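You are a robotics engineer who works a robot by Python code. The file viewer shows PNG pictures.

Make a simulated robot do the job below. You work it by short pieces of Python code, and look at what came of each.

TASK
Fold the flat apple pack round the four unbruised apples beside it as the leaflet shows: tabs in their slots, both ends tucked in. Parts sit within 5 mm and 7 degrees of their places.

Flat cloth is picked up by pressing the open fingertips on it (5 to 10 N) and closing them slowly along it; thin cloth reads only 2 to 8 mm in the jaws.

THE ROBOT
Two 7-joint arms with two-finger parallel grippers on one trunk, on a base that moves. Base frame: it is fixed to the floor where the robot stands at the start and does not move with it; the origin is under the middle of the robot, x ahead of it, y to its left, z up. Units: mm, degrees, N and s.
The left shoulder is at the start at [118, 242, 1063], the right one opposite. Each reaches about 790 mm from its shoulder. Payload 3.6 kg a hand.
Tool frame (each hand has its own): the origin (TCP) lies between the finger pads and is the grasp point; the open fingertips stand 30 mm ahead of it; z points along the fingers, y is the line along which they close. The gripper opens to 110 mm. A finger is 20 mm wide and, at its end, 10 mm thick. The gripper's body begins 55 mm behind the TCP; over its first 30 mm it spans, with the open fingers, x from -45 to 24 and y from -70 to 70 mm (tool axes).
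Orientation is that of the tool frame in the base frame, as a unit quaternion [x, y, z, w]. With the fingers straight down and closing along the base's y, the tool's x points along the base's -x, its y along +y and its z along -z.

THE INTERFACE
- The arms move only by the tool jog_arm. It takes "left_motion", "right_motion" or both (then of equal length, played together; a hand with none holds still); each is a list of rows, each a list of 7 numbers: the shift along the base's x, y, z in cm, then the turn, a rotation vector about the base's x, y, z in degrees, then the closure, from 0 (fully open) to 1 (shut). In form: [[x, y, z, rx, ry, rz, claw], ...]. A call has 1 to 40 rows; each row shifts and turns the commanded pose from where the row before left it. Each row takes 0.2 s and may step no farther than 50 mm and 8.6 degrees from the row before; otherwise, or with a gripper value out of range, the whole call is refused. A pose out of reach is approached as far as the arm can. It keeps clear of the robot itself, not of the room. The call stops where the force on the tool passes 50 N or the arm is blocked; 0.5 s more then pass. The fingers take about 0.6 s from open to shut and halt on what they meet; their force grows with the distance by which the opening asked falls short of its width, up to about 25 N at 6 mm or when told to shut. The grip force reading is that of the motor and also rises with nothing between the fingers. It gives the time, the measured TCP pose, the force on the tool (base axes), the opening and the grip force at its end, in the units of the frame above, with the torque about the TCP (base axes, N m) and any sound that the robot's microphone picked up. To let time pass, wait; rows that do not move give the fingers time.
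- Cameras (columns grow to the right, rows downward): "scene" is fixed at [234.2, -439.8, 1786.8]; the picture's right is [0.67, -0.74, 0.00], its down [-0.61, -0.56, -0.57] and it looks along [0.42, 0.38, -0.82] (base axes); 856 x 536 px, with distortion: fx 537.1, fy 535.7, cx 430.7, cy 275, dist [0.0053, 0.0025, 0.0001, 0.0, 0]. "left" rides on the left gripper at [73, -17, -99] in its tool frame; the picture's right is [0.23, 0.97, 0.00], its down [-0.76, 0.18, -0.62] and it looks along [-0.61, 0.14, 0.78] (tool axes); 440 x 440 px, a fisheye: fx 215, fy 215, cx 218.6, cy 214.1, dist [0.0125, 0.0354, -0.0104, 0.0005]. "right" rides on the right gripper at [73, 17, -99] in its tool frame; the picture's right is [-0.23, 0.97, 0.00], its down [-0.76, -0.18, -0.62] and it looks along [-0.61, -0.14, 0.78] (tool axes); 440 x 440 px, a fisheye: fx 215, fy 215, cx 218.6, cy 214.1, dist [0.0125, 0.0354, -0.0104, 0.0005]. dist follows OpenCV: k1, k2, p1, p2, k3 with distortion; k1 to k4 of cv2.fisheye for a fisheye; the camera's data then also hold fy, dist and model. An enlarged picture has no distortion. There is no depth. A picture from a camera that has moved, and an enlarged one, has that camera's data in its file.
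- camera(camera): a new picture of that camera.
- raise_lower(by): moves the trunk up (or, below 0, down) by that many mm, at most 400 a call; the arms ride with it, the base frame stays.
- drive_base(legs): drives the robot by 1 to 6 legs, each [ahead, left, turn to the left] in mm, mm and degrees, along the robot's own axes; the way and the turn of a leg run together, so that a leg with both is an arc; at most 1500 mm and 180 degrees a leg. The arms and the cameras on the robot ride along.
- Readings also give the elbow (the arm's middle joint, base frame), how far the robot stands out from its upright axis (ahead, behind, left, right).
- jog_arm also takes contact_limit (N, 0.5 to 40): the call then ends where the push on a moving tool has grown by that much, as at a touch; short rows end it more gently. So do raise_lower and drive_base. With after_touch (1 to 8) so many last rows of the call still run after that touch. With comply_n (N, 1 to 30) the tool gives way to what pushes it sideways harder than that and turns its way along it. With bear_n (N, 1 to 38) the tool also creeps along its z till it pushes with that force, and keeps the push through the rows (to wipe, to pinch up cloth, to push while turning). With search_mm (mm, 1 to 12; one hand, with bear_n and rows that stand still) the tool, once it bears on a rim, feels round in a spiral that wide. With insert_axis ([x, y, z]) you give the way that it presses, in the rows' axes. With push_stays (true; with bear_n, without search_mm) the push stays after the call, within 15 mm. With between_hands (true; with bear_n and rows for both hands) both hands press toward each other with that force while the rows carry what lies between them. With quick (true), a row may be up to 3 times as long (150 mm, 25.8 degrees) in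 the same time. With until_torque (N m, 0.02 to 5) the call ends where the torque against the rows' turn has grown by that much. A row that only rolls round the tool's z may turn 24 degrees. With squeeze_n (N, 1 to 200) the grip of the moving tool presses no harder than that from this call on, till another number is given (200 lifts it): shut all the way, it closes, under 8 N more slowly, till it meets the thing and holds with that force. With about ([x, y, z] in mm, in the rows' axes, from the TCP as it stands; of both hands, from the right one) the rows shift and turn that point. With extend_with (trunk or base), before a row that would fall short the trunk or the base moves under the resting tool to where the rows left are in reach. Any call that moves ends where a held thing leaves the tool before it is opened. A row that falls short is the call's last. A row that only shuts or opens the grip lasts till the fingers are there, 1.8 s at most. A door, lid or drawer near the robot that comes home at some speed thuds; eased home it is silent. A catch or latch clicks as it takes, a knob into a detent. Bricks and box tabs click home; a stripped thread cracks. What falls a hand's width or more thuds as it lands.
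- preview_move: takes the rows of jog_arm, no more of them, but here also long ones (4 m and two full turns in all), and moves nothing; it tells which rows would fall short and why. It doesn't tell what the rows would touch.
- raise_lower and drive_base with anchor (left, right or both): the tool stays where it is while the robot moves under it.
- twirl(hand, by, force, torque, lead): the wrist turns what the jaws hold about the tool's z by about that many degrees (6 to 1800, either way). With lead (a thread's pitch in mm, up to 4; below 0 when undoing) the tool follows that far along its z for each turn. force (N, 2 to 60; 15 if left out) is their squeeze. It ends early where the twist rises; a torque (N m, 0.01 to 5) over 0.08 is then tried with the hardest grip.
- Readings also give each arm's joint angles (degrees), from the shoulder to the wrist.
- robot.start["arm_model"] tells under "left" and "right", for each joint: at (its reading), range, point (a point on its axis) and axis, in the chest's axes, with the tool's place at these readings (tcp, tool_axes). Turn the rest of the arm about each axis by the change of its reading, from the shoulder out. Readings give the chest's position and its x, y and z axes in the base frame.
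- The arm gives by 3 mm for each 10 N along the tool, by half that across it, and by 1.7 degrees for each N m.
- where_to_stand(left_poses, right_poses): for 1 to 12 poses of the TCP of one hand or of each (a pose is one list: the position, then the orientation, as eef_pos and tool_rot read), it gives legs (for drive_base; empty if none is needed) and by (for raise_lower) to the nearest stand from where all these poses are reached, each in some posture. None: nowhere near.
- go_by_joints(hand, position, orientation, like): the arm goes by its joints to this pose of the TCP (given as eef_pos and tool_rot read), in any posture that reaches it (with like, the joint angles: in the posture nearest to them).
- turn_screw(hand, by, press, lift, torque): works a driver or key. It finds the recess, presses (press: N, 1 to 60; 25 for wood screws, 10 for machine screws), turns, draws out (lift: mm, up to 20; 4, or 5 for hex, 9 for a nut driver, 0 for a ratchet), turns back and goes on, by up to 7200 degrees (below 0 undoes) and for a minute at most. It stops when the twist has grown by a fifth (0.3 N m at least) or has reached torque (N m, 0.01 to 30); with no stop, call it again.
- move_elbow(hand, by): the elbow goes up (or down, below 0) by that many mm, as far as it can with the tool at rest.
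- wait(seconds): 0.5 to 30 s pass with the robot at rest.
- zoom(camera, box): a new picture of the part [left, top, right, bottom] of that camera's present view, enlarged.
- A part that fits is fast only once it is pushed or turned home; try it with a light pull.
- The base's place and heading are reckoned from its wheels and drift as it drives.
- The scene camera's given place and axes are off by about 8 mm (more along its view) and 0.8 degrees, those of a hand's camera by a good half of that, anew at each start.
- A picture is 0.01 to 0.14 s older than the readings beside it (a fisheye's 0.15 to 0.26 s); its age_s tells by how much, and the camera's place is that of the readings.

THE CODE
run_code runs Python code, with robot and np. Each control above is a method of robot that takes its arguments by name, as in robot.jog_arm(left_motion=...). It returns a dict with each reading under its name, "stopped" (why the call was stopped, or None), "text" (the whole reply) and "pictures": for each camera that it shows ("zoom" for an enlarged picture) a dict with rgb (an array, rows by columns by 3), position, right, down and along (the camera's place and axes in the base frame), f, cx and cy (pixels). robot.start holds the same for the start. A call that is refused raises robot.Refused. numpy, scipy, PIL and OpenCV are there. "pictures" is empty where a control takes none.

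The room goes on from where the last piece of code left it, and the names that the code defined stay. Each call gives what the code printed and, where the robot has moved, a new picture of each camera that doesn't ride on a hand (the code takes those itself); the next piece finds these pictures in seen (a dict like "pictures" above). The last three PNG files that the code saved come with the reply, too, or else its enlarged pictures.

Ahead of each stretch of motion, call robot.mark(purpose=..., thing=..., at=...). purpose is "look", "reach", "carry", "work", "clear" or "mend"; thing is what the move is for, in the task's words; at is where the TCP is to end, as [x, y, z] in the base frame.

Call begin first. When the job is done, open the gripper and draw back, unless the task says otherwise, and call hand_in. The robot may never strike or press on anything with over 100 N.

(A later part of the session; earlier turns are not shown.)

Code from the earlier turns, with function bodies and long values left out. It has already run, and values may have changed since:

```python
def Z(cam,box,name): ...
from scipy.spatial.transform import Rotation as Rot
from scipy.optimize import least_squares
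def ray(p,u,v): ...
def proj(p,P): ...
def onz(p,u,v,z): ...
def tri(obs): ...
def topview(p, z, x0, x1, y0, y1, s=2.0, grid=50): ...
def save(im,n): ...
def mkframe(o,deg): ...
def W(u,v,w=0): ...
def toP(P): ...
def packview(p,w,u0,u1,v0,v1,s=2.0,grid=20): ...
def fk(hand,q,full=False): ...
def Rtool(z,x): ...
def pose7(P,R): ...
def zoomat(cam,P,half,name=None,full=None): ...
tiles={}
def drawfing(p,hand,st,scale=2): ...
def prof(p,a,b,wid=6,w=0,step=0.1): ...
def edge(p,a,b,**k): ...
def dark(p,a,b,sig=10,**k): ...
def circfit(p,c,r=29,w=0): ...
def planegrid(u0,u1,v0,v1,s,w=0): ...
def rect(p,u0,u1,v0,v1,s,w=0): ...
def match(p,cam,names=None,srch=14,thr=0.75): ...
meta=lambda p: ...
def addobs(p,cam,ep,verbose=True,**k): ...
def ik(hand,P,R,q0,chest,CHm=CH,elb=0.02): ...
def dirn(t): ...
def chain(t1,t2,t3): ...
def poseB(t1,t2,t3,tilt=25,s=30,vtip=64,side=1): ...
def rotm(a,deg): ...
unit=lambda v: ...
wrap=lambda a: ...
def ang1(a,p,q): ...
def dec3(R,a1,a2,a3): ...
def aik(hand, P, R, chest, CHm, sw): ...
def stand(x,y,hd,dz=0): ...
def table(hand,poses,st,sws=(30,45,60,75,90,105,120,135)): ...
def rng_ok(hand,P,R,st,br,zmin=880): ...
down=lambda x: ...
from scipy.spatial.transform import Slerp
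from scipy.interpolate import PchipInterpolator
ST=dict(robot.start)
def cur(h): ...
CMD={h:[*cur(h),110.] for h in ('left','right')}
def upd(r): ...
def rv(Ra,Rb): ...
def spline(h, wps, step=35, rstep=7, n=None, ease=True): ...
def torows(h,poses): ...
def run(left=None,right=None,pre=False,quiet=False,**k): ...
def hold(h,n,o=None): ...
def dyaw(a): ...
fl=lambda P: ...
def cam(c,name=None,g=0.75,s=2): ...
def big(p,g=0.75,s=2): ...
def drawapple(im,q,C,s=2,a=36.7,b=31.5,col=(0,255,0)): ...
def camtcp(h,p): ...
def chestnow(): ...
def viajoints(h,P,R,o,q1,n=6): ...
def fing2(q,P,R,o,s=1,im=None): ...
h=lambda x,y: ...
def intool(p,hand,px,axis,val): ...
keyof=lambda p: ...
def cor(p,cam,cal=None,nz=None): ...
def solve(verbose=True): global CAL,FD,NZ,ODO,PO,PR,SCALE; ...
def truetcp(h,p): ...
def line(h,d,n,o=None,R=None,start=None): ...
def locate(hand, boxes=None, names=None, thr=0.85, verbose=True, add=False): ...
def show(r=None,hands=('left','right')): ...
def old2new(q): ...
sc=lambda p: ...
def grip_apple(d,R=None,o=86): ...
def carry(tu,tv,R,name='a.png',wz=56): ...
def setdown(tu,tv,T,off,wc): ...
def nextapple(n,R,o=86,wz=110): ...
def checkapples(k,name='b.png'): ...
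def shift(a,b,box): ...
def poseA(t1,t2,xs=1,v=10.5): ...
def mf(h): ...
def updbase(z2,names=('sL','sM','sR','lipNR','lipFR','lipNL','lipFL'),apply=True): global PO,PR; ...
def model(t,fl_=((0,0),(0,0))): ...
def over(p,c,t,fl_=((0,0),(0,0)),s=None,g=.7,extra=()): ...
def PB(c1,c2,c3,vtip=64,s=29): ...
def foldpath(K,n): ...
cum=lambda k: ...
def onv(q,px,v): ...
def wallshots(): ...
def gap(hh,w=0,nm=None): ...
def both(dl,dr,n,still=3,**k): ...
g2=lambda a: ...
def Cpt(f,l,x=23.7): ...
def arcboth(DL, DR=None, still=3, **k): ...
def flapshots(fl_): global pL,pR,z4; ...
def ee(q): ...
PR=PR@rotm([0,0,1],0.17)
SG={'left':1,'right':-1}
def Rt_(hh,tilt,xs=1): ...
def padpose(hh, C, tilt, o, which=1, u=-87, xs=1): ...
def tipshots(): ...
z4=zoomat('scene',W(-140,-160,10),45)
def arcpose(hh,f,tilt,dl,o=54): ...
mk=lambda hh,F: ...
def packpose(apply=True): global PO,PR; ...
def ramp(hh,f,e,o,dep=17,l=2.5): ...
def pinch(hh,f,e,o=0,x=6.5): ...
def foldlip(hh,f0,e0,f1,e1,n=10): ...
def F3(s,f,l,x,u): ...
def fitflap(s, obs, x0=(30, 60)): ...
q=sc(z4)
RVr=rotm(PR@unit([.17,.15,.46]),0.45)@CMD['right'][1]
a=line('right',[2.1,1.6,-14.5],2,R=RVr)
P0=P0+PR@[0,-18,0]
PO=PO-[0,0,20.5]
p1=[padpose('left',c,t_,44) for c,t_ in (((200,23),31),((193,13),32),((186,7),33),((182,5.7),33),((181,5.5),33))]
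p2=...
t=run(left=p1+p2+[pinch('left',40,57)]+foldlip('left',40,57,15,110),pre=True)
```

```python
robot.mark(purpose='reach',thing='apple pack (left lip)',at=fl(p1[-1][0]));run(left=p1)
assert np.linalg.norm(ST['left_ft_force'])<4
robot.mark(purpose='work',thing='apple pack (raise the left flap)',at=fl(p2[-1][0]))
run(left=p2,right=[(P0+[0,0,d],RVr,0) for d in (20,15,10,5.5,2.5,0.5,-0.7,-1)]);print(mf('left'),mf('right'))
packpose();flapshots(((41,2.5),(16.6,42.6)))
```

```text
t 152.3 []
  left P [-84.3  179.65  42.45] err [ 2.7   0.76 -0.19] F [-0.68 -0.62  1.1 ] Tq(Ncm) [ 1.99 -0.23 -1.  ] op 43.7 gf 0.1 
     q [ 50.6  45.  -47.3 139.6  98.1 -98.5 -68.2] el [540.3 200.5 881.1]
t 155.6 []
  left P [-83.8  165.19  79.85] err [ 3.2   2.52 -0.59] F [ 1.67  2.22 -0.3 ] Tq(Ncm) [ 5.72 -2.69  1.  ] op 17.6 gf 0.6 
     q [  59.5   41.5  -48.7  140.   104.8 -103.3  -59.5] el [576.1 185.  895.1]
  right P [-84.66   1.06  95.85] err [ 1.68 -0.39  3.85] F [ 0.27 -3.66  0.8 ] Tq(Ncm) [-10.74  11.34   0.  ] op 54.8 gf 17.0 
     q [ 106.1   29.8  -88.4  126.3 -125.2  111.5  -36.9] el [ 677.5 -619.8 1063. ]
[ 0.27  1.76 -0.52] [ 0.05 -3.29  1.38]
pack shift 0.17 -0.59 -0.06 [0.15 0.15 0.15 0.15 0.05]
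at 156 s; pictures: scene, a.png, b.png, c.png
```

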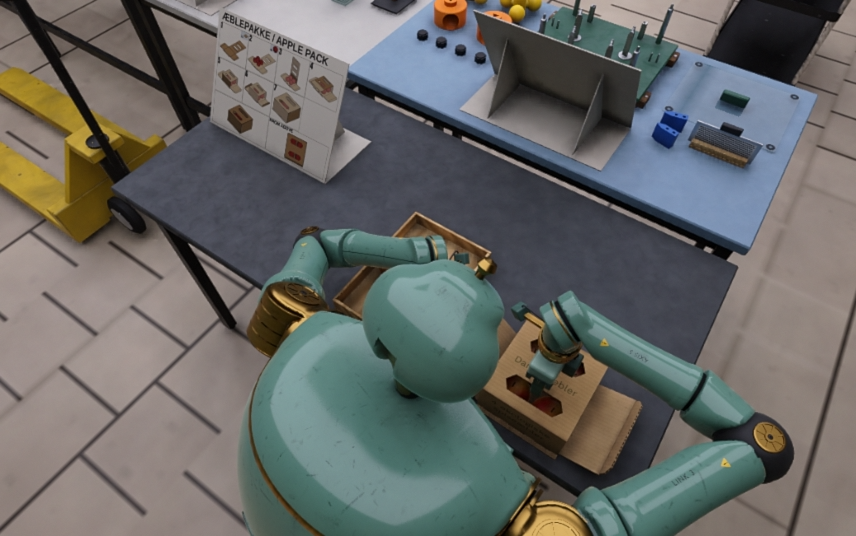

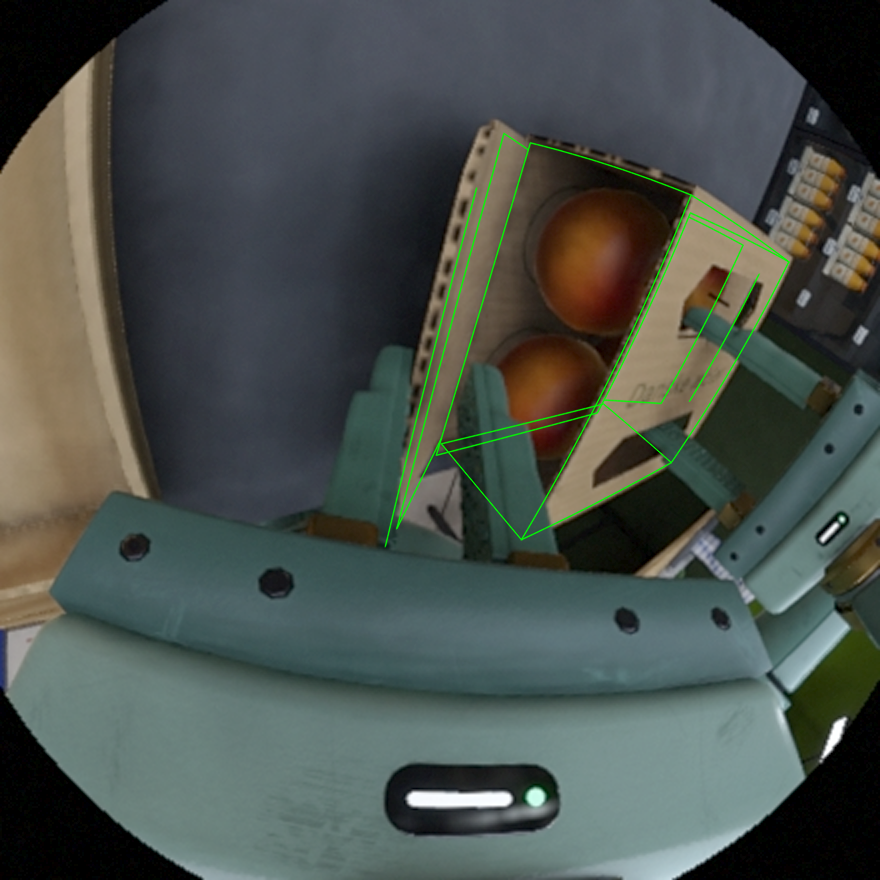

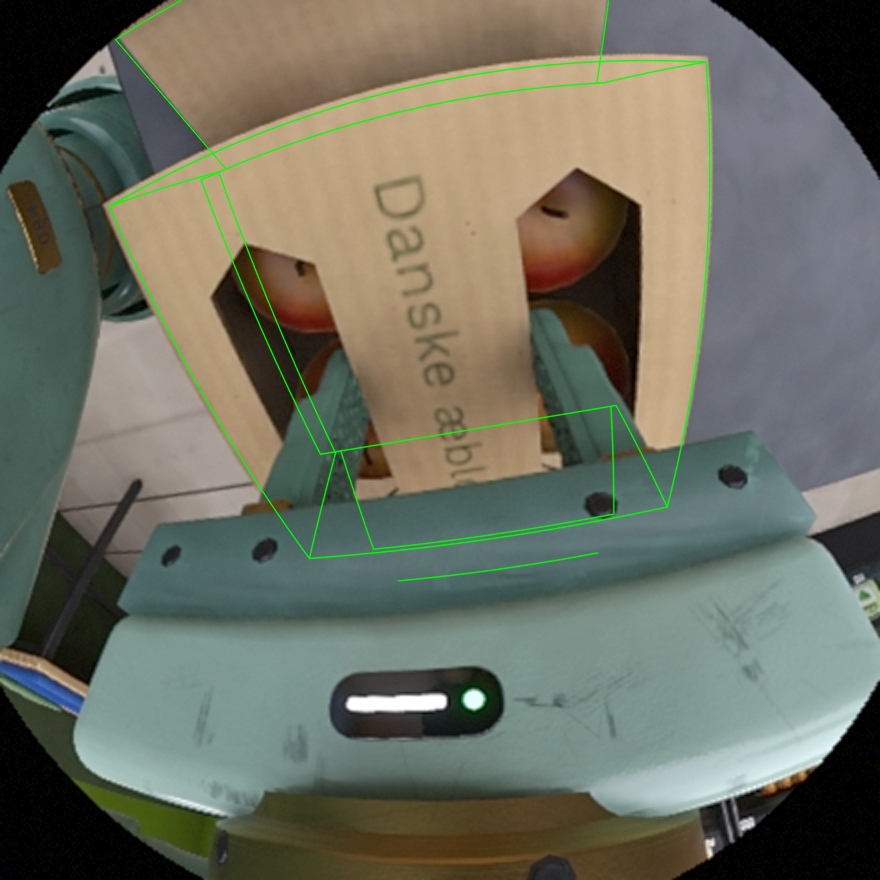

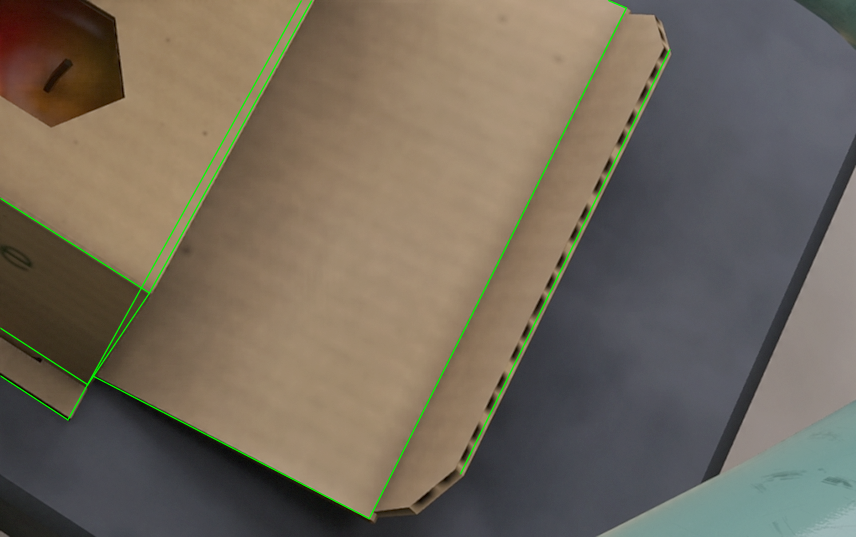

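```python
CMD['right'][0]=CMD['right'][0]+PR@np.array([0.5,0,2.0])
RW=padpose('right',(192,42),52,18,which=-1);Sl=Slerp([0,1],Rot.from_matrix([CMD['right'][1],RW[1]]));c=toP(CMD['right'][0])
wr=[(W(c[0],c[1],127),None,70),(W(-87,-75,147),Sl(.3).as_matrix(),50),(W(-87,-185,130),Sl(.72).as_matrix(),26),RW]
robot.mark(purpose='clear',thing='apple pack (handle)',at=fl(RW[0]))
run(right=hold('right',2,70),quiet=True)
robot.mark(purpose='work',thing='apple pack (fold the left lip)',at=fl(pinch('left',15,110)[0]))
run(left=[ramp('left',40.5,57,10)]+[pinch('left',40,57)]*3,squeeze_n=200)
assert 1<ST['left_opening']<5
pr=spline('right',wr,rstep=7.5);pl=hold('left',7)+foldlip('left',40,57,17,113,11);pl+=[pl[-1]]*3
if run(left=pl,right=pr,pre=True).startswith('every'):
    run(left=pl,right=pr);print(mf('left'))
    def avgft(hh,n=4):
        F=[];Tq=[np.array(ST[hh+'_wrist_torque'])]
        for i in range(n): upd(robot.wait(seconds=0.5));F.append(mf(hh));Tq.append(np.array(ST[hh+'_wrist_torque']))
        print('F',np.mean(F,0),'Tq Ncm',100*PR.T@np.mean(Tq,0),[round(100*(PR.T@t)[0]) for t in Tq])
    avgft('left')
    packpose();flapshots(((17,96),(16.6,42.6)))
```

```text
t 157.5 []
  left P [-83.49 167.03  77.45] err [ 3.51  1.35 -1.54] F [-0.97 -1.4  -0.2 ] Tq(Ncm) [-8.18 -1.06 -5.  ] op 1.8 gf 25.4 
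     q [  58.8   42.1  -48.3  140.   104.8 -102.8  -60.4] el [572.4 187.3 893.4]
21 rows: every row is in reach
t 161.8 []
  left P [-83.59 149.82  54.65] err [ 3.41  3.53 -0.14] F [0.49 2.46 1.3 ] Tq(Ncm) [ 3.73 14.67  6.  ] op 1.8 gf 25.1 
     q [ 104.4   11.3  -97.6  114.   142.2 -132.9  -20.5] el [ 704.    30.6 1048.4]
  right P [ -85.93 -221.02   51.65] err [ 1.07  0.16 -1.73] F [ 0.19 -0.12 -0.3 ] Tq(Ncm) [-0.99  0.12 -1.  ] op 18.2 gf 0.1 
     q [ 69.5  82.4 -70.3 107.7 -67.7  78.2 -21.5] el [ 454.6 -794.2 1027.7]
[-0.03  2.49  1.45]
F [0.37 2.74 1.37] Tq Ncm [ 5.37 14.88  2.4 ] [4, 9, 6, 4, 4]
pack shift 0.05 1.7 -0.0 [0.05 0.05 0.05 0.05 0.05]
at 164 s; pictures: scene, a.png, b.png, c.png
```

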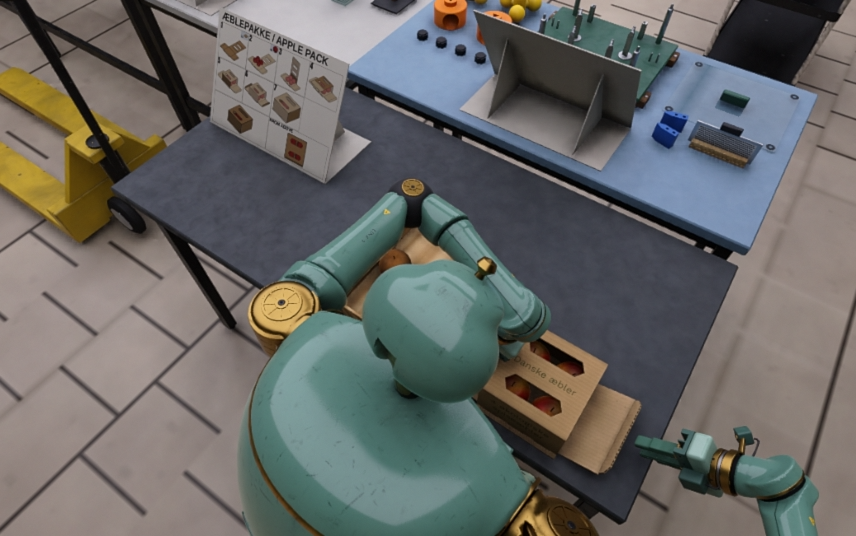

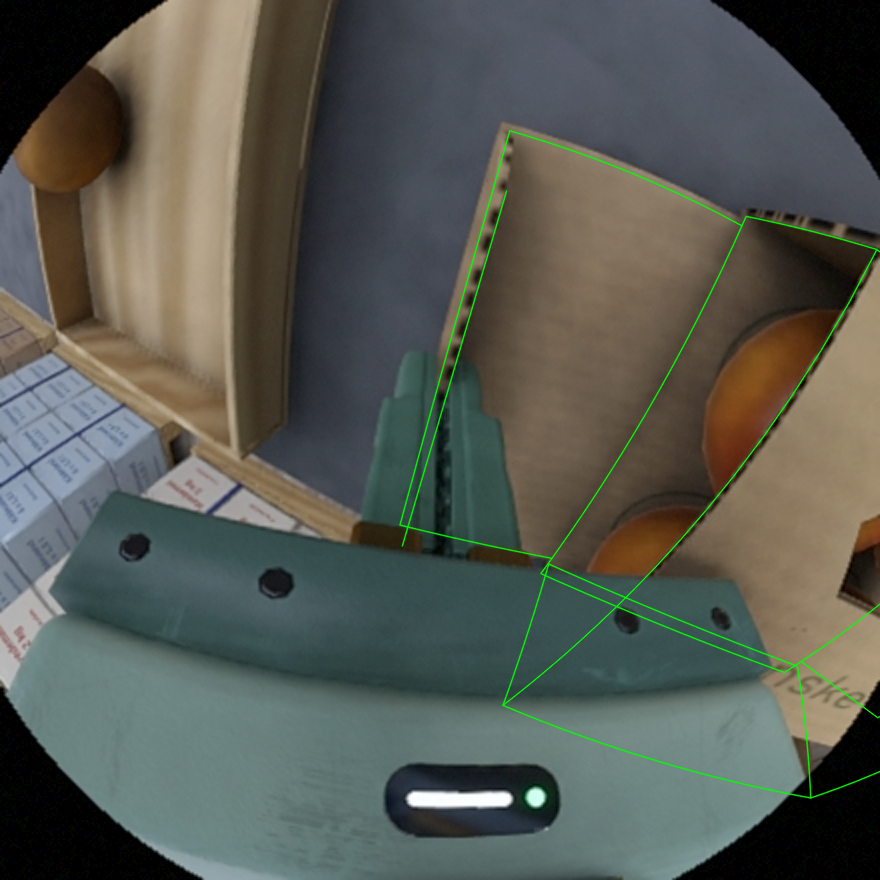

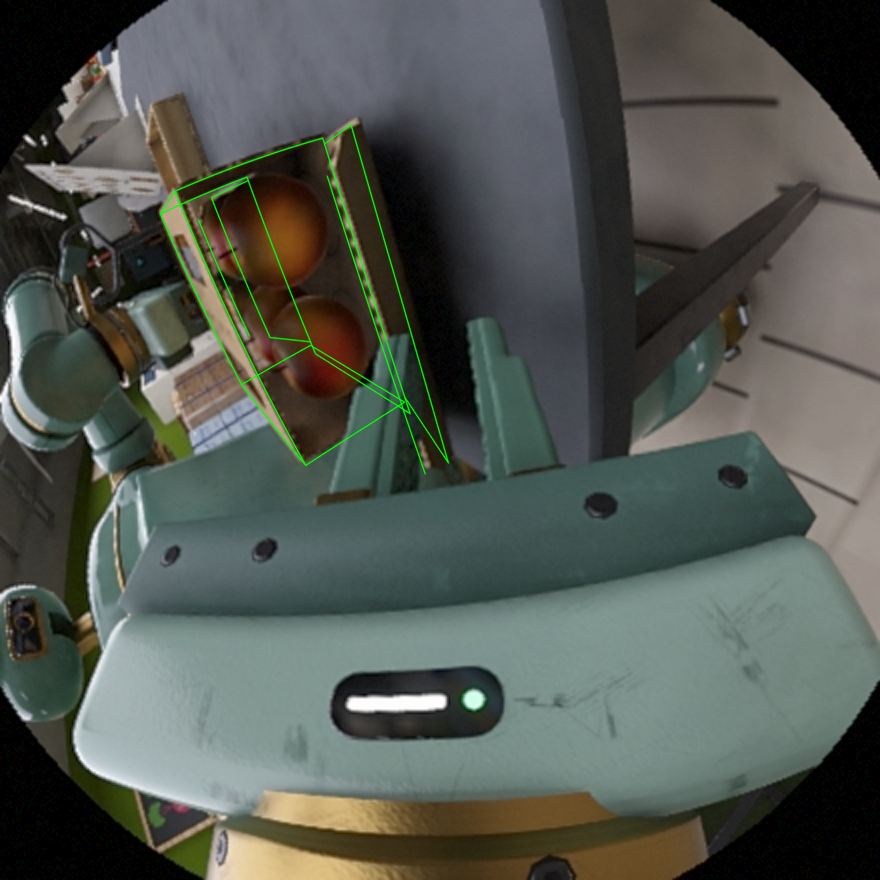

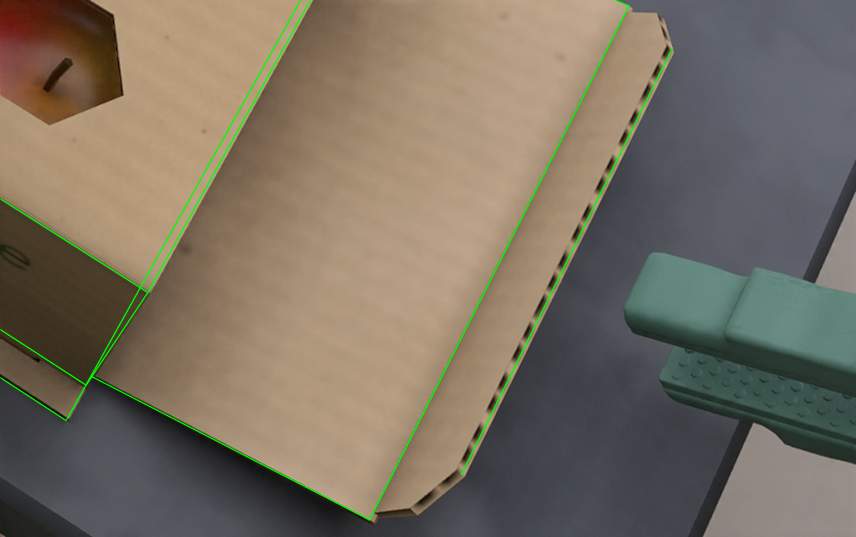

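```python
CMD['left'][0]=CMD['left'][0]+PR@np.array([0,1.5,0])
LW=padpose('left',(185,62),52,18,which=-1)
robot.mark(purpose='work',thing='apple pack (raise the left flap)',at=fl(pinch('left',54,100)[0]))
p1=foldlip('left',17,113,54,100,7);run(left=p1)
robot.mark(purpose='reach',thing='apple pack (left lip, from outside)',at=fl(LW[0]))
c=toP(CMD['left'][0]);a=line('left',[0,4,3],1,o=26);sv=list(CMD['left']);CMD['left']=list(a[-1])
p2=a+spline('left',[(W(c[0],c[1]+22,c[2]+24),Rt_('left',0),26),(W(-87,195,108),Rt_('left',30),20),LW]);CMD['left']=sv
if run(left=p2,pre=True).startswith('every'):
    run(left=p2);packpose();flapshots(((30,45),(16.6,42.6)))
    zl=zoomat('left',W(-30,140,40),60);save(big(zl),'c.png')
```

```text
t 165.7 []
  left P [-83.47 126.36  97.25] err [3.53 0.73 0.02] F [ 0.29  0.77 -1.3 ] Tq(Ncm) [ 5.6  13.44  2.  ] op 1.8 gf 24.7 
     q [ 104.    15.4  -86.9  118.5  139.  -128.6  -23.9] el [ 700.9   51.5 1052.4]
12 rows: every row is in reach
t 168.5 []
  left P [-83.88 214.9   74.25] err [3.12 0.72 0.87] F [-0.26 -0.47  0.4 ] Tq(Ncm) [-0.23 -1.99  1.  ] op 20.1 gf 0.0 
     q [ 25.6  50.6 -18.1 140.4 108.3 -82.7 -95.4] el [454.6 230.2 863.8]
pack shift -0.16 -1.28 -0.15 [-0.15 -0.25 -0.25 -0.35 -0.35]
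at 168 s; pictures: scene, a.png, b.png, c.png
```

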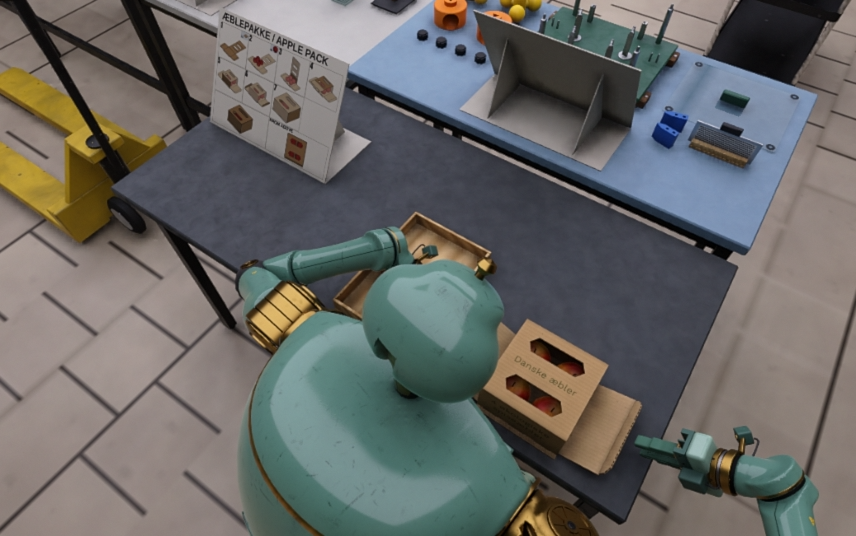

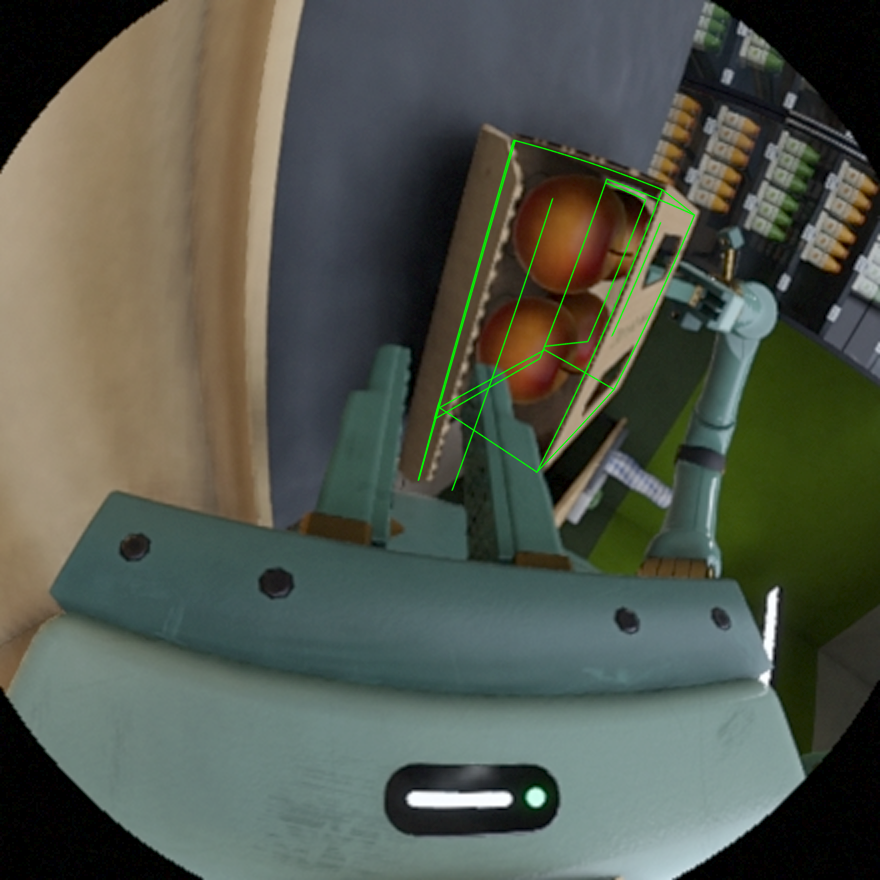

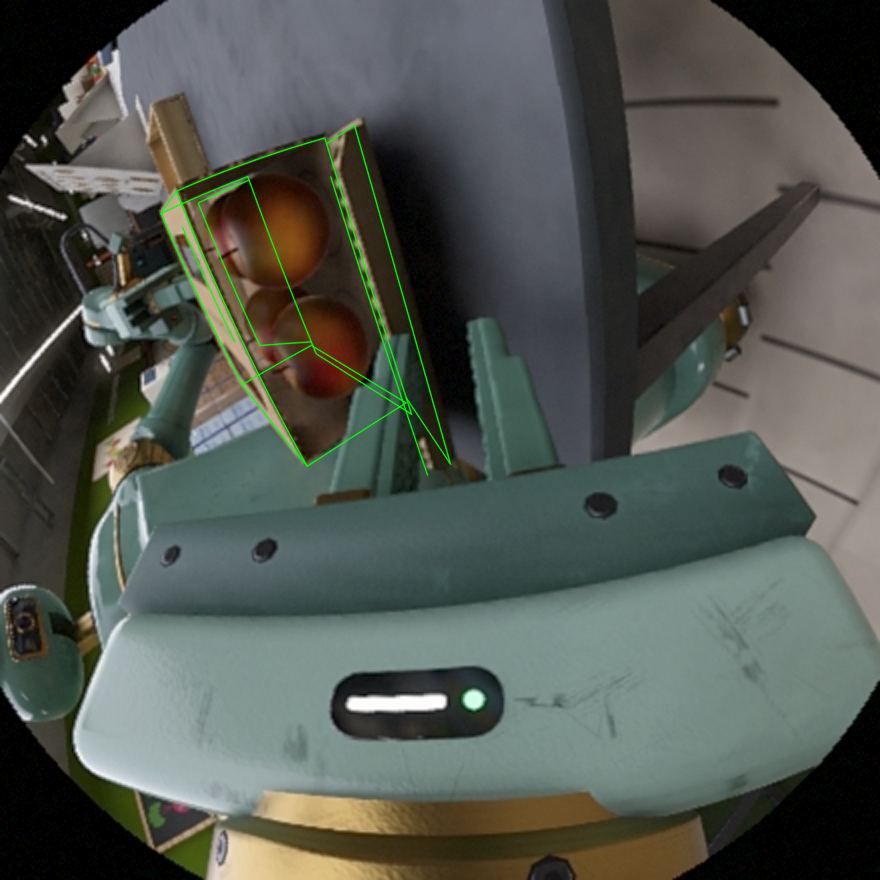

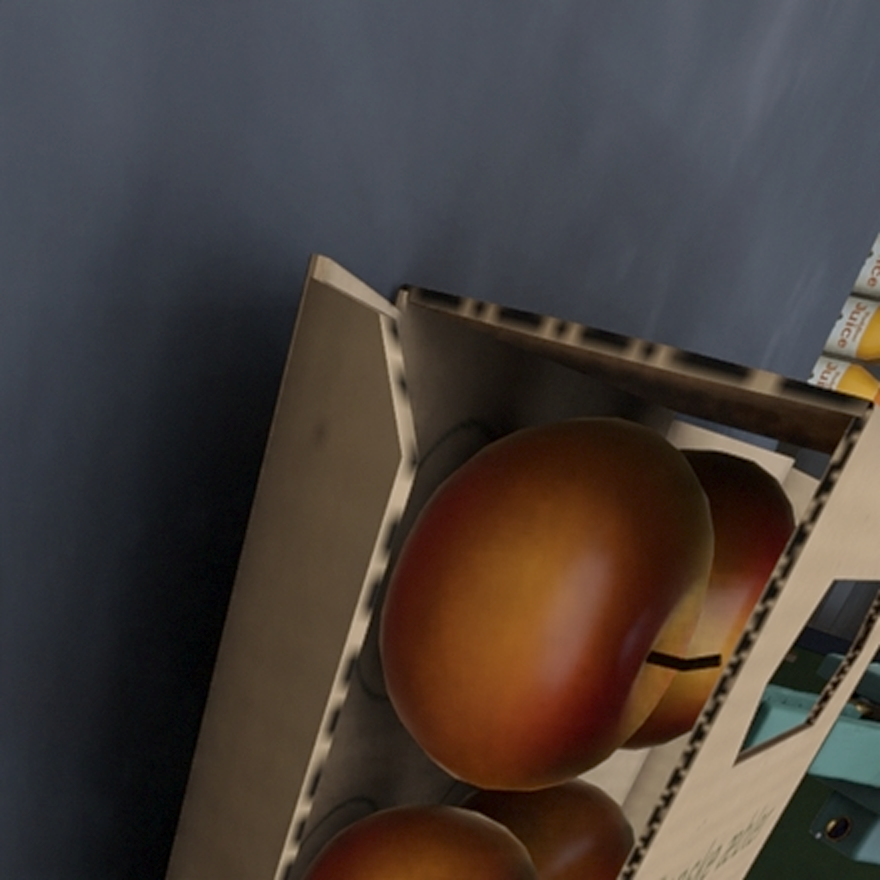

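```python
def anchor(z,hh,pts):
    # shift the camera so that known pack points (u,v,w) fall on their pixels
    q=cor(z,hh,nz={});D=[ray(q,*px)[1] for _,px in pts];X=[W(*P) for P,_ in pts]
    f=least_squares(lambda t:np.r_[np.concatenate([((x-q['position']-t)-d*((x-q['position']-t)@d))/.25 for x,d in zip(X,D)]),t/3],np.zeros(3));q['position']=q['position']+f.x
    T=camtcp(hh,z)+f.x;print(hh,'shift',PR.T@f.x,'res',(f.fun[:-3]*.25).round(1),'TCP-cmd',PR.T@(T-CMD[hh][0]));return q,T
q,T=anchor(zl,'left',[((0,86.35,-1.5),h(403,294)),((0,86.35,78.85),h(866,408))])
aL=fitflap(1,[(q,h(318,257),0,-3.3),(q,h(409,458),23.7,-18.7)])
robot.mark(purpose='reach',thing='apple pack (left lip; elbow clear of the table)',at=fl(CMD['left'][0]))
r=upd(robot.move_elbow(hand='left',by=130));show(r,('left',))
def Kp(f): return np.array([86.35,-1.5])+77.6*g2(f)
def Upt(f,psi,e,x): return Kp(f)+x*g2(psi)+(1.5+7*max(0,np.sin(np.radians(e+90-psi))))*g2(psi-90)
def lowgap(f,psi,e,x,o):
    Lw=Upt(f,psi,e,x)+o*g2(e-90);d=Lw-Kp(f);return round(d@g2(f-90)-1.5,1),round(-d@g2(f),1)
def xV(f,psi,e,o):
    return least_squares(lambda x:(Upt(f,psi,e,x[0])+o*g2(e-90)-Kp(f))@g2(f-90)-1.5,[14]).x[0]
for o in (18.2,20.1):
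    for f,psi,e in ((36,132,30),(45,143,30),(58,159,37),(67,170,42),(76,178,44)): x=xV(f,psi,e,o);print(o,f,psi,e,round(x,1),lowgap(f,psi,e,x,o),Upt(f,psi,e,x),'tip top',Kp(f)+23.7*g2(psi)+1.5*g2(psi-90))
```

```text
left shift [-2.32 -1.81 -1.37] res [ 0.1 -0.   0.  -0.1 -0.  -0. ] TCP-cmd [ 0.8  -2.75 -0.97]
flap, lip [21.39 52.97] res [-0.   0.5  0.4 -1.7]
t 169.9 []
  left P [-84.43 215.57  73.35] err [ 2.98  0.34 -0.03] F [ 0.02 -0.71  0.  ] Tq(Ncm) [-1.87  1.22 -4.  ] op 20.1 gf 0.1 
     q [  61.9   71.6  -63.5  140.4  103.7  -48.2 -105.1] el [487.3 283.7 986.3]
18.2 36 132 30 16.5 (np.float64(-0.0), np.float64(2.1)) [139.18  57.4 ] tip top [134.39  62.73]
18.2 45 143 30 16.0 (np.float64(0.0), np.float64(5.5)) [129.32  64.21] tip top [123.2   68.83]
18.2 58 159 37 15.5 (np.float64(0.0), np.float64(8.0)) [113.55  71.26] tip top [105.88  74.2 ]
18.2 67 170 42 15.0 (np.float64(-0.0), np.float64(9.6)) [102.12  74.02] tip top [93.59 75.52]
18.2 76 178 44 13.9 (np.float64(-0.0), np.float64(11.1)) [91.26 75.78] tip top [81.49 76.12]
20.1 36 132 30 18.4 (np.float64(0.0), np.float64(2.5)) [137.91  58.82] tip top [134.39  62.73]
20.1 45 143 30 17.9 (np.float64(0.0), np.float64(6.2)) [127.84  65.33] tip top [123.2   68.83]
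20.1 58 159 37 17.3 (np.float64(-0.0), np.float64(9.0)) [111.86  71.91] tip top [105.88  74.2 ]
20.1 67 170 42 16.8 (np.float64(0.0), np.float64(10.8)) [100.38  74.33] tip top [93.59 75.52]
20.1 76 178 44 15.6 (np.float64(-0.0), np.float64(12.4)) [89.61 75.84] tip top [81.49 76.12]
at 170 s; pictures: scene
```

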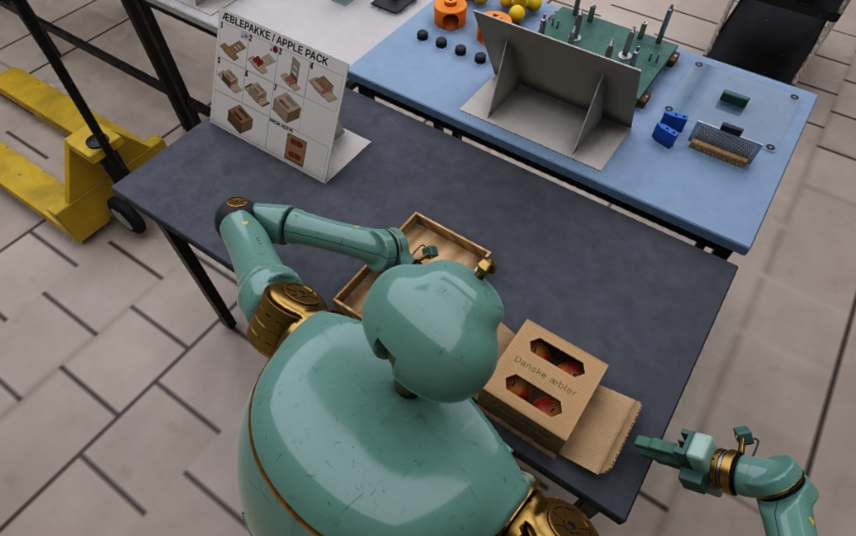

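```python
CMD['left'][0]=CMD['left'][0]+PR@np.array([0.8,-2.2,-0.9])
OV={'left':17.,'right':18.2}
def vpose(hh,f,psi,e,x=None,back=(0,0)):
    x=xV(f,psi,e,OV[hh]) if x is None else x;return padpose(hh,Upt(f,psi,e,x)+back,90-e,OV[hh],which=-1)
KV={'right':[(16.6,59,34,11),(18,80,32,13),(21,103,30,14.5),(26,123,29,15.5),(33,137,29,None),(45,149,31,None),(57,161,37,None),(65,169,42,None)],
    'left':[(21.4,74,36,11),(22,90,35,12.5),(24,108,35,14),(28,127,35,14.8),(35,140,35,None),(46,150,35,None),(57,161,38,None),(65,169,42,None)]}
def vpath(hh,K,n):
    K=np.array([(f,p,e,xV(f,p,e,OV[hh]) if x is None else x) for f,p,e,x in K]);U=np.array([Upt(*k) for k in K]);d=np.r_[0,np.cumsum(np.linalg.norm(np.diff(U,axis=0),axis=1))]
    v=np.ones(n);v[-1]=.4;v[-2]=.8;return [vpose(hh,*k) for k in PchipInterpolator(d,K)(np.minimum(np.cumsum(v)/v.sum()*d[-1],d[-1]))]
zr=zoomat('right',W(-30,-140,40),60);save(over(zr,'right',(90,180,270),((21,53),(16.6,42.6))),'b.png')
PV={hh:spline(hh,[vpose(hh,*KV[hh][0],back=(9,2)),vpose(hh,*KV[hh][0])],n=4,ease=False)+vpath(hh,KV[hh],10) for hh in SG}
t=run(**PV,pre=True)
```

```text
14 rows: every row is in reach
at 170 s; pictures: scene, b.png
```

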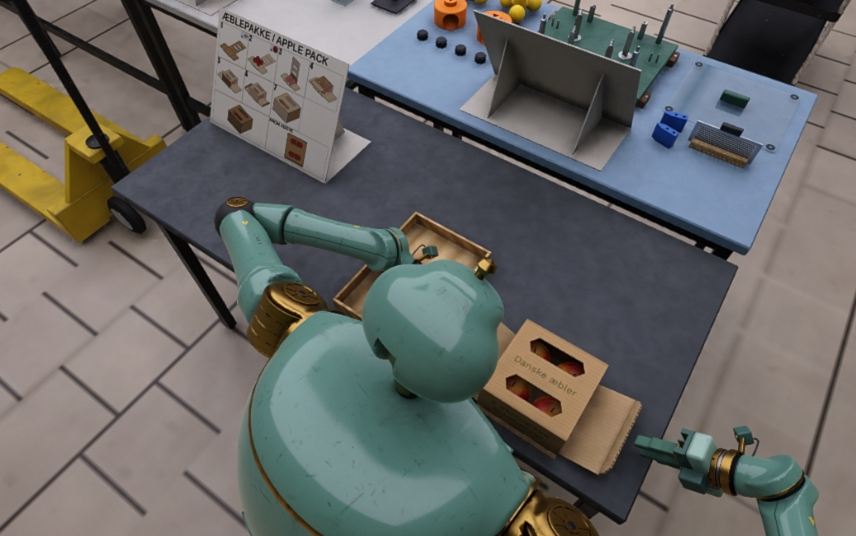

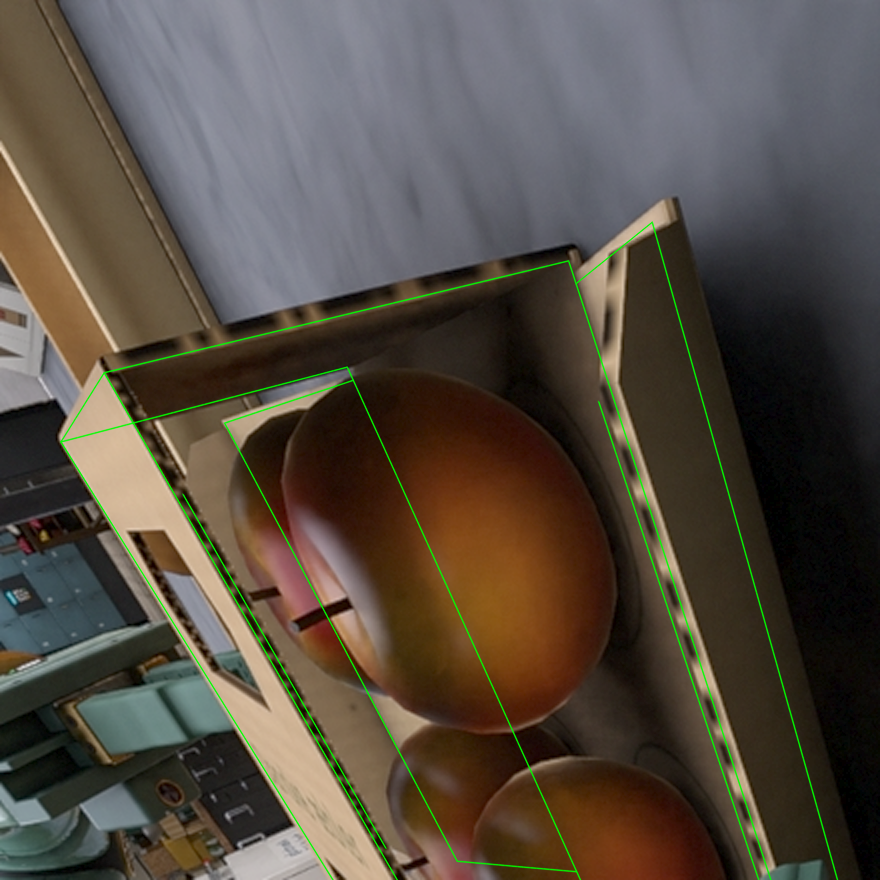

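```python
q,T=anchor(zr,'right',[((0,-86.35,-1.5),h(571,251)),((0,-86.35,78.85),h(107,364))])
aR=fitflap(-1,[(q,h(671,199),0,-3.3),(q,h(610,386),23.7,-18.7)])
CMD['right'][0]=CMD['right'][0]+0.8*(T-CMD['right'][0])
PV={hh:spline(hh,[vpose(hh,*KV[hh][0],back=(9,2)),vpose(hh,*KV[hh][0])],n=4,ease=False)+vpath(hh,KV[hh],10) for hh in SG}
robot.mark(purpose='work',thing='apple pack (tuck both ends in)',at=fl(padpose('right',(87,65),46,30)[0]))
run(**{hh:p+[p[-1]]*2 for hh,p in PV.items()});print(mf('left'),mf('right'))
def vshots(fl_):
    global zl,zr,z4
    packpose();zl=zoomat('left',W(-45,100,60),75);zr=zoomat('right',W(-45,-100,60),75);z4=zoomat('scene',W(-130,-95,55),36)
    save(big(zl),'a.png');save(big(zr),'b.png');save(over(z4,'scene',(90,180,270),fl_),'c.png')
vshots(((65,104),(65,104)))
```

```text
right shift [-0.95  0.26  0.99] res [-0.2 -0.   0.   0.2  0.   0. ] TCP-cmd [-0.26  0.57 -2.  ]
flap, lip [15.03 47.83] res [ 0.8  3.1 -0.1 -0.4]
t 173.2 []
  left P [-86.15 136.36  88.45] err [0.85 2.89 1.68] F [-0.19  1.83  2.7 ] Tq(Ncm) [-3.75  2.44  0.  ] op 17.4 gf 0.3 
     q [ 73.   52.1 -69.2 140.1  89.6 -61.7 -74.4] el [575.  226.1 953.9]
  right P [ -84.94 -133.83   88.75] err [ 2.06 -1.08  2.21] F [ 1.32 -2.57  3.6 ] Tq(Ncm) [ 7.72 -2.9  -5.  ] op 18.5 gf 0.4 
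     q [ 75.   77.3 -67.8 123.1 -77.3  70.3   6.5] el [ 478.9 -783.9 1019.3]
[0.7  2.55 3.19] [ 1.16 -2.86  4.03]
pack shift 0.14 -0.18 -0.15 [ 0.15  0.05  0.05 -0.05 -0.05]
at 173 s; pictures: scene, a.png, b.png, c.png
```

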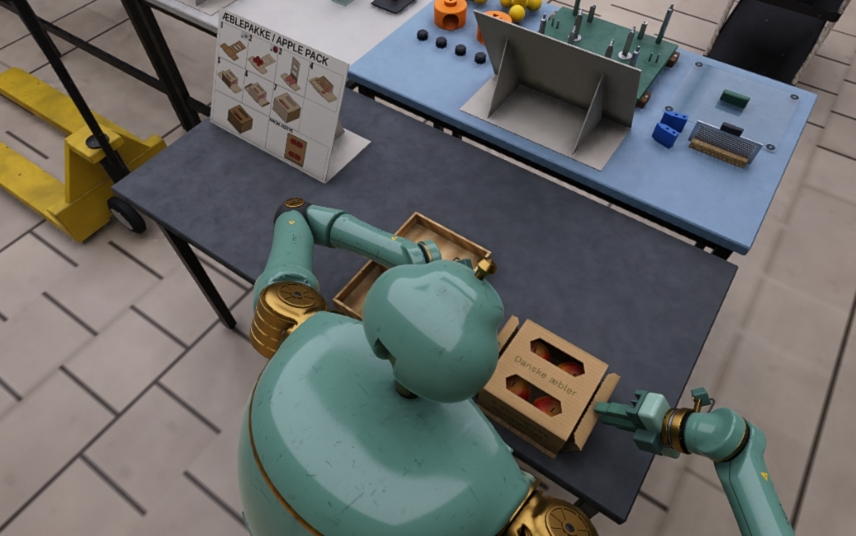

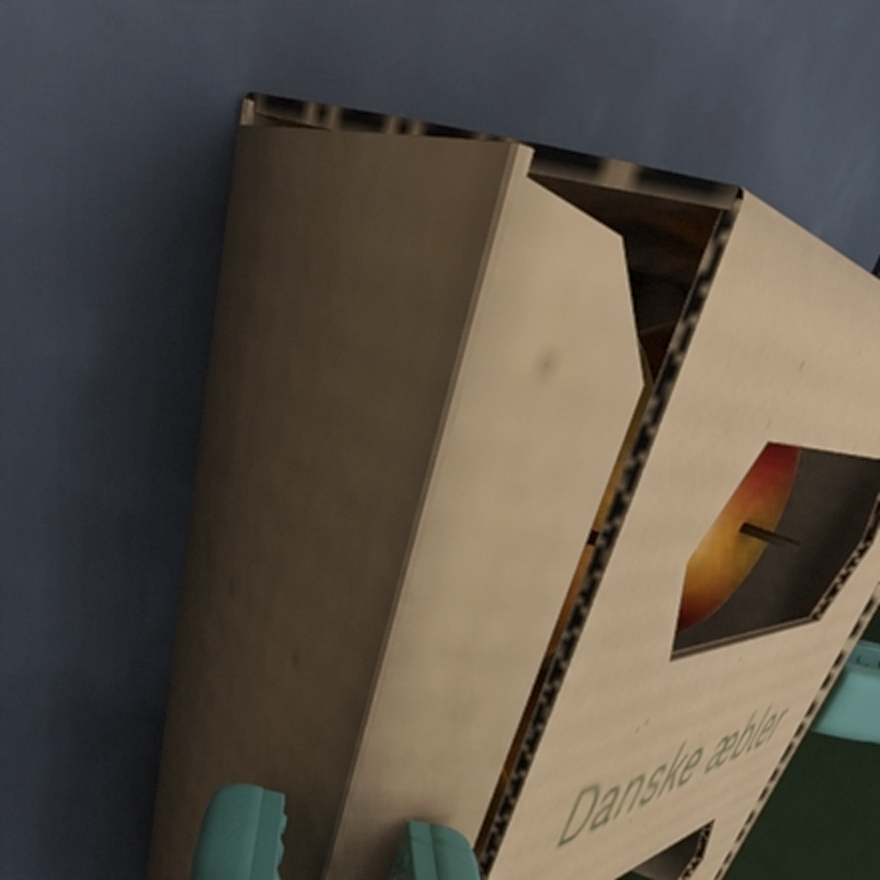

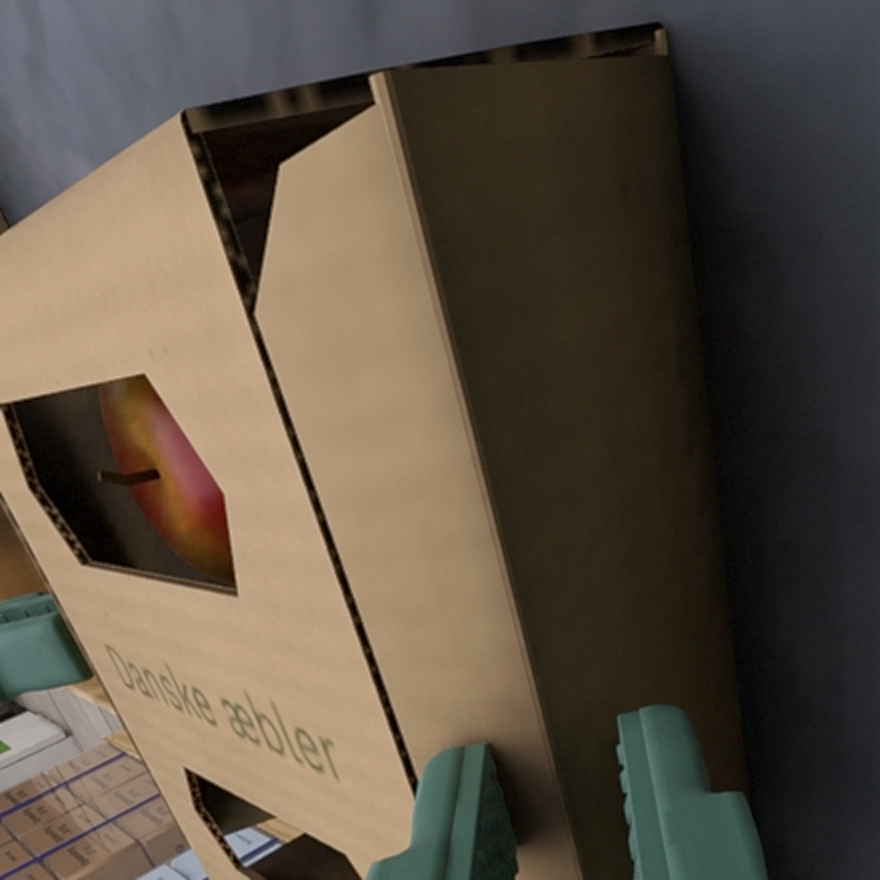

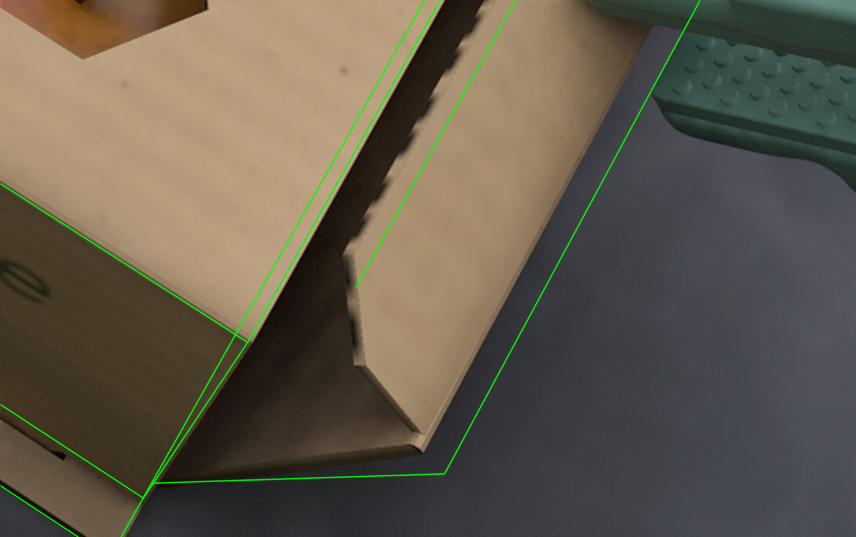

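```python
def F4(s,f,l,x,n,u): c=Kp(f)+x*g2(f+l)+n*g2(f+l-90);return W(u,s*c[0],c[1])
def fit2(hh,obs,T=None):
    s=SG[hh];f=least_squares(lambda a:np.concatenate([proj(q,F4(s,a[0],a[1],x,n,u))-px for q,px,x,n,u in obs]),(66,100));a=f.x
    print('  flap,lip',a,'res',f.fun.round(1),'tip top',Kp(a[0])+23.7*g2(a.sum())+1.5*g2(a.sum()-90))
    if T is not None:
        R=cur(hh)[1];y=R[:,1]*np.sign(s*(PR.T@R[:,1])[1]);U=toP(T+R[:,2]*30-y*ST[hh+'_opening']/2)[1:]*[s,1];Lw=toP(T+R[:,2]*30+y*ST[hh+'_opening']/2)[1:]*[s,1]
        print('  U',U,'x,n',(U-Kp(a[0]))@g2(a.sum()),(U-Kp(a[0]))@g2(a.sum()-90),'Lw',Lw,'gap',(Lw-Kp(a[0]))@g2(a[0]-90)-1.5)
    return a
def onu(q,px,u):
    o,d=ray(q,*px);o=toP(o);d=PR.T@d;return o+d*(u-o[0])/d[0]
q,TL=anchor(zl,'left',[((0,86.35,-1.5),h(248,101)),((0,86.35,78.85),h(733,197))]);fit2('left',[(q,h(520,143),0,1,-3.3),(q,h(644,385),23.7,1.5,-18.7)],TL);print(onu(q,h(644,385),-18.7),onu(q,h(520,143),-3.3))
q,TR=anchor(zr,'right',[((0,-86.35,-1.5),h(661,30)),((0,-86.35,78.85),h(192,120))]);fit2('right',[(q,h(382,73),0,1,-3.3),(q,h(255,315),23.7,1.5,-18.7)],TR);print(onu(q,h(255,315),-18.7),onu(q,h(382,73),-3.3))
qs=sc(z4);fit2('right',[(qs,(418-2,447),0,0,-170.4),(qs,(354-2,255),23.7,1.5,-155)],TR)
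```

```text
left shift [-1.26 -1.89 -1.7 ] res [ 0. -0.  0. -0.  0. -0.] TCP-cmd [-0.76  1.61  0.76]
  flap,lip [66.26 86.33] res [-0.8  2.   0.2 -0.5] tip top [97.24 81.77]
  U [106.84  74.06] x,n 11.624175689392128 -0.9344220778563451 Lw [118.42  61.07] gap 2.6689097486602016
[-18.7  101.06  83.59] [ -3.3  120.51  72.18]
right shift [-1.98  1.35  0.23] res [-0.1  0.   0.   0.1 -0.  -0. ] TCP-cmd [-0.83 -1.21  1.56]
  flap,lip [68.72 82.33] res [ 0.6  1.5 -0.4 -1.5] tip top [94.5  83.59]
  U [105.54  74.88] x,n 9.823170025877086 -0.7760099715935953 Lw [117.93  61.15] gap 5.191411162390003
[ -18.7  -118.59   95.85] [  -3.3  -116.68   72.97]
  flap,lip [69.35 84.92] res [-1.6  0.5 -0.   1.4] tip top [93.02 82.76]
  U [105.54  74.88] x,n 9.002687816162506 -0.1536330128787214 Lw [117.93  61.15] gap 5.957279054974044
at 173 s; pictures: none, as the robot has not moved
```

```python
both([0,-2.0,-4.0],[0,0.5,-4.3],3,still=2)
vshots(((67,103),(68.5,103)))
```

```text
t 174.3 []
  left P [-85.53 135.48  85.45] err [1.96 4.06 2.68] F [0.4  3.58 5.2 ] Tq(Ncm) [-13.91   1.55   2.  ] op 17.3 gf 0.9 
     q [ 72.7  51.6 -69.5 139.7  89.1 -61.6 -74.5] el [577.1 219.9 950. ]
  right P [ -86.06 -132.32   85.75] err [ 0.72 -0.02  3.51] F [ 1.46 -3.18  7.  ] Tq(Ncm) [12.26  1.65 -6.  ] op 18.9 gf 1.6 
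     q [ 74.6  77.1 -67.9 123.  -77.2  69.8   6.3] el [ 479.6 -787.8 1019.2]
mean F [0.35 3.   5.91] [ 1.9  -2.95  6.65]
pack shift -0.05 0.0 0.0 [-0.05 -0.05 -0.05 -0.05 -0.05]
at 174 s; pictures: scene, a.png, b.png, c.png
```

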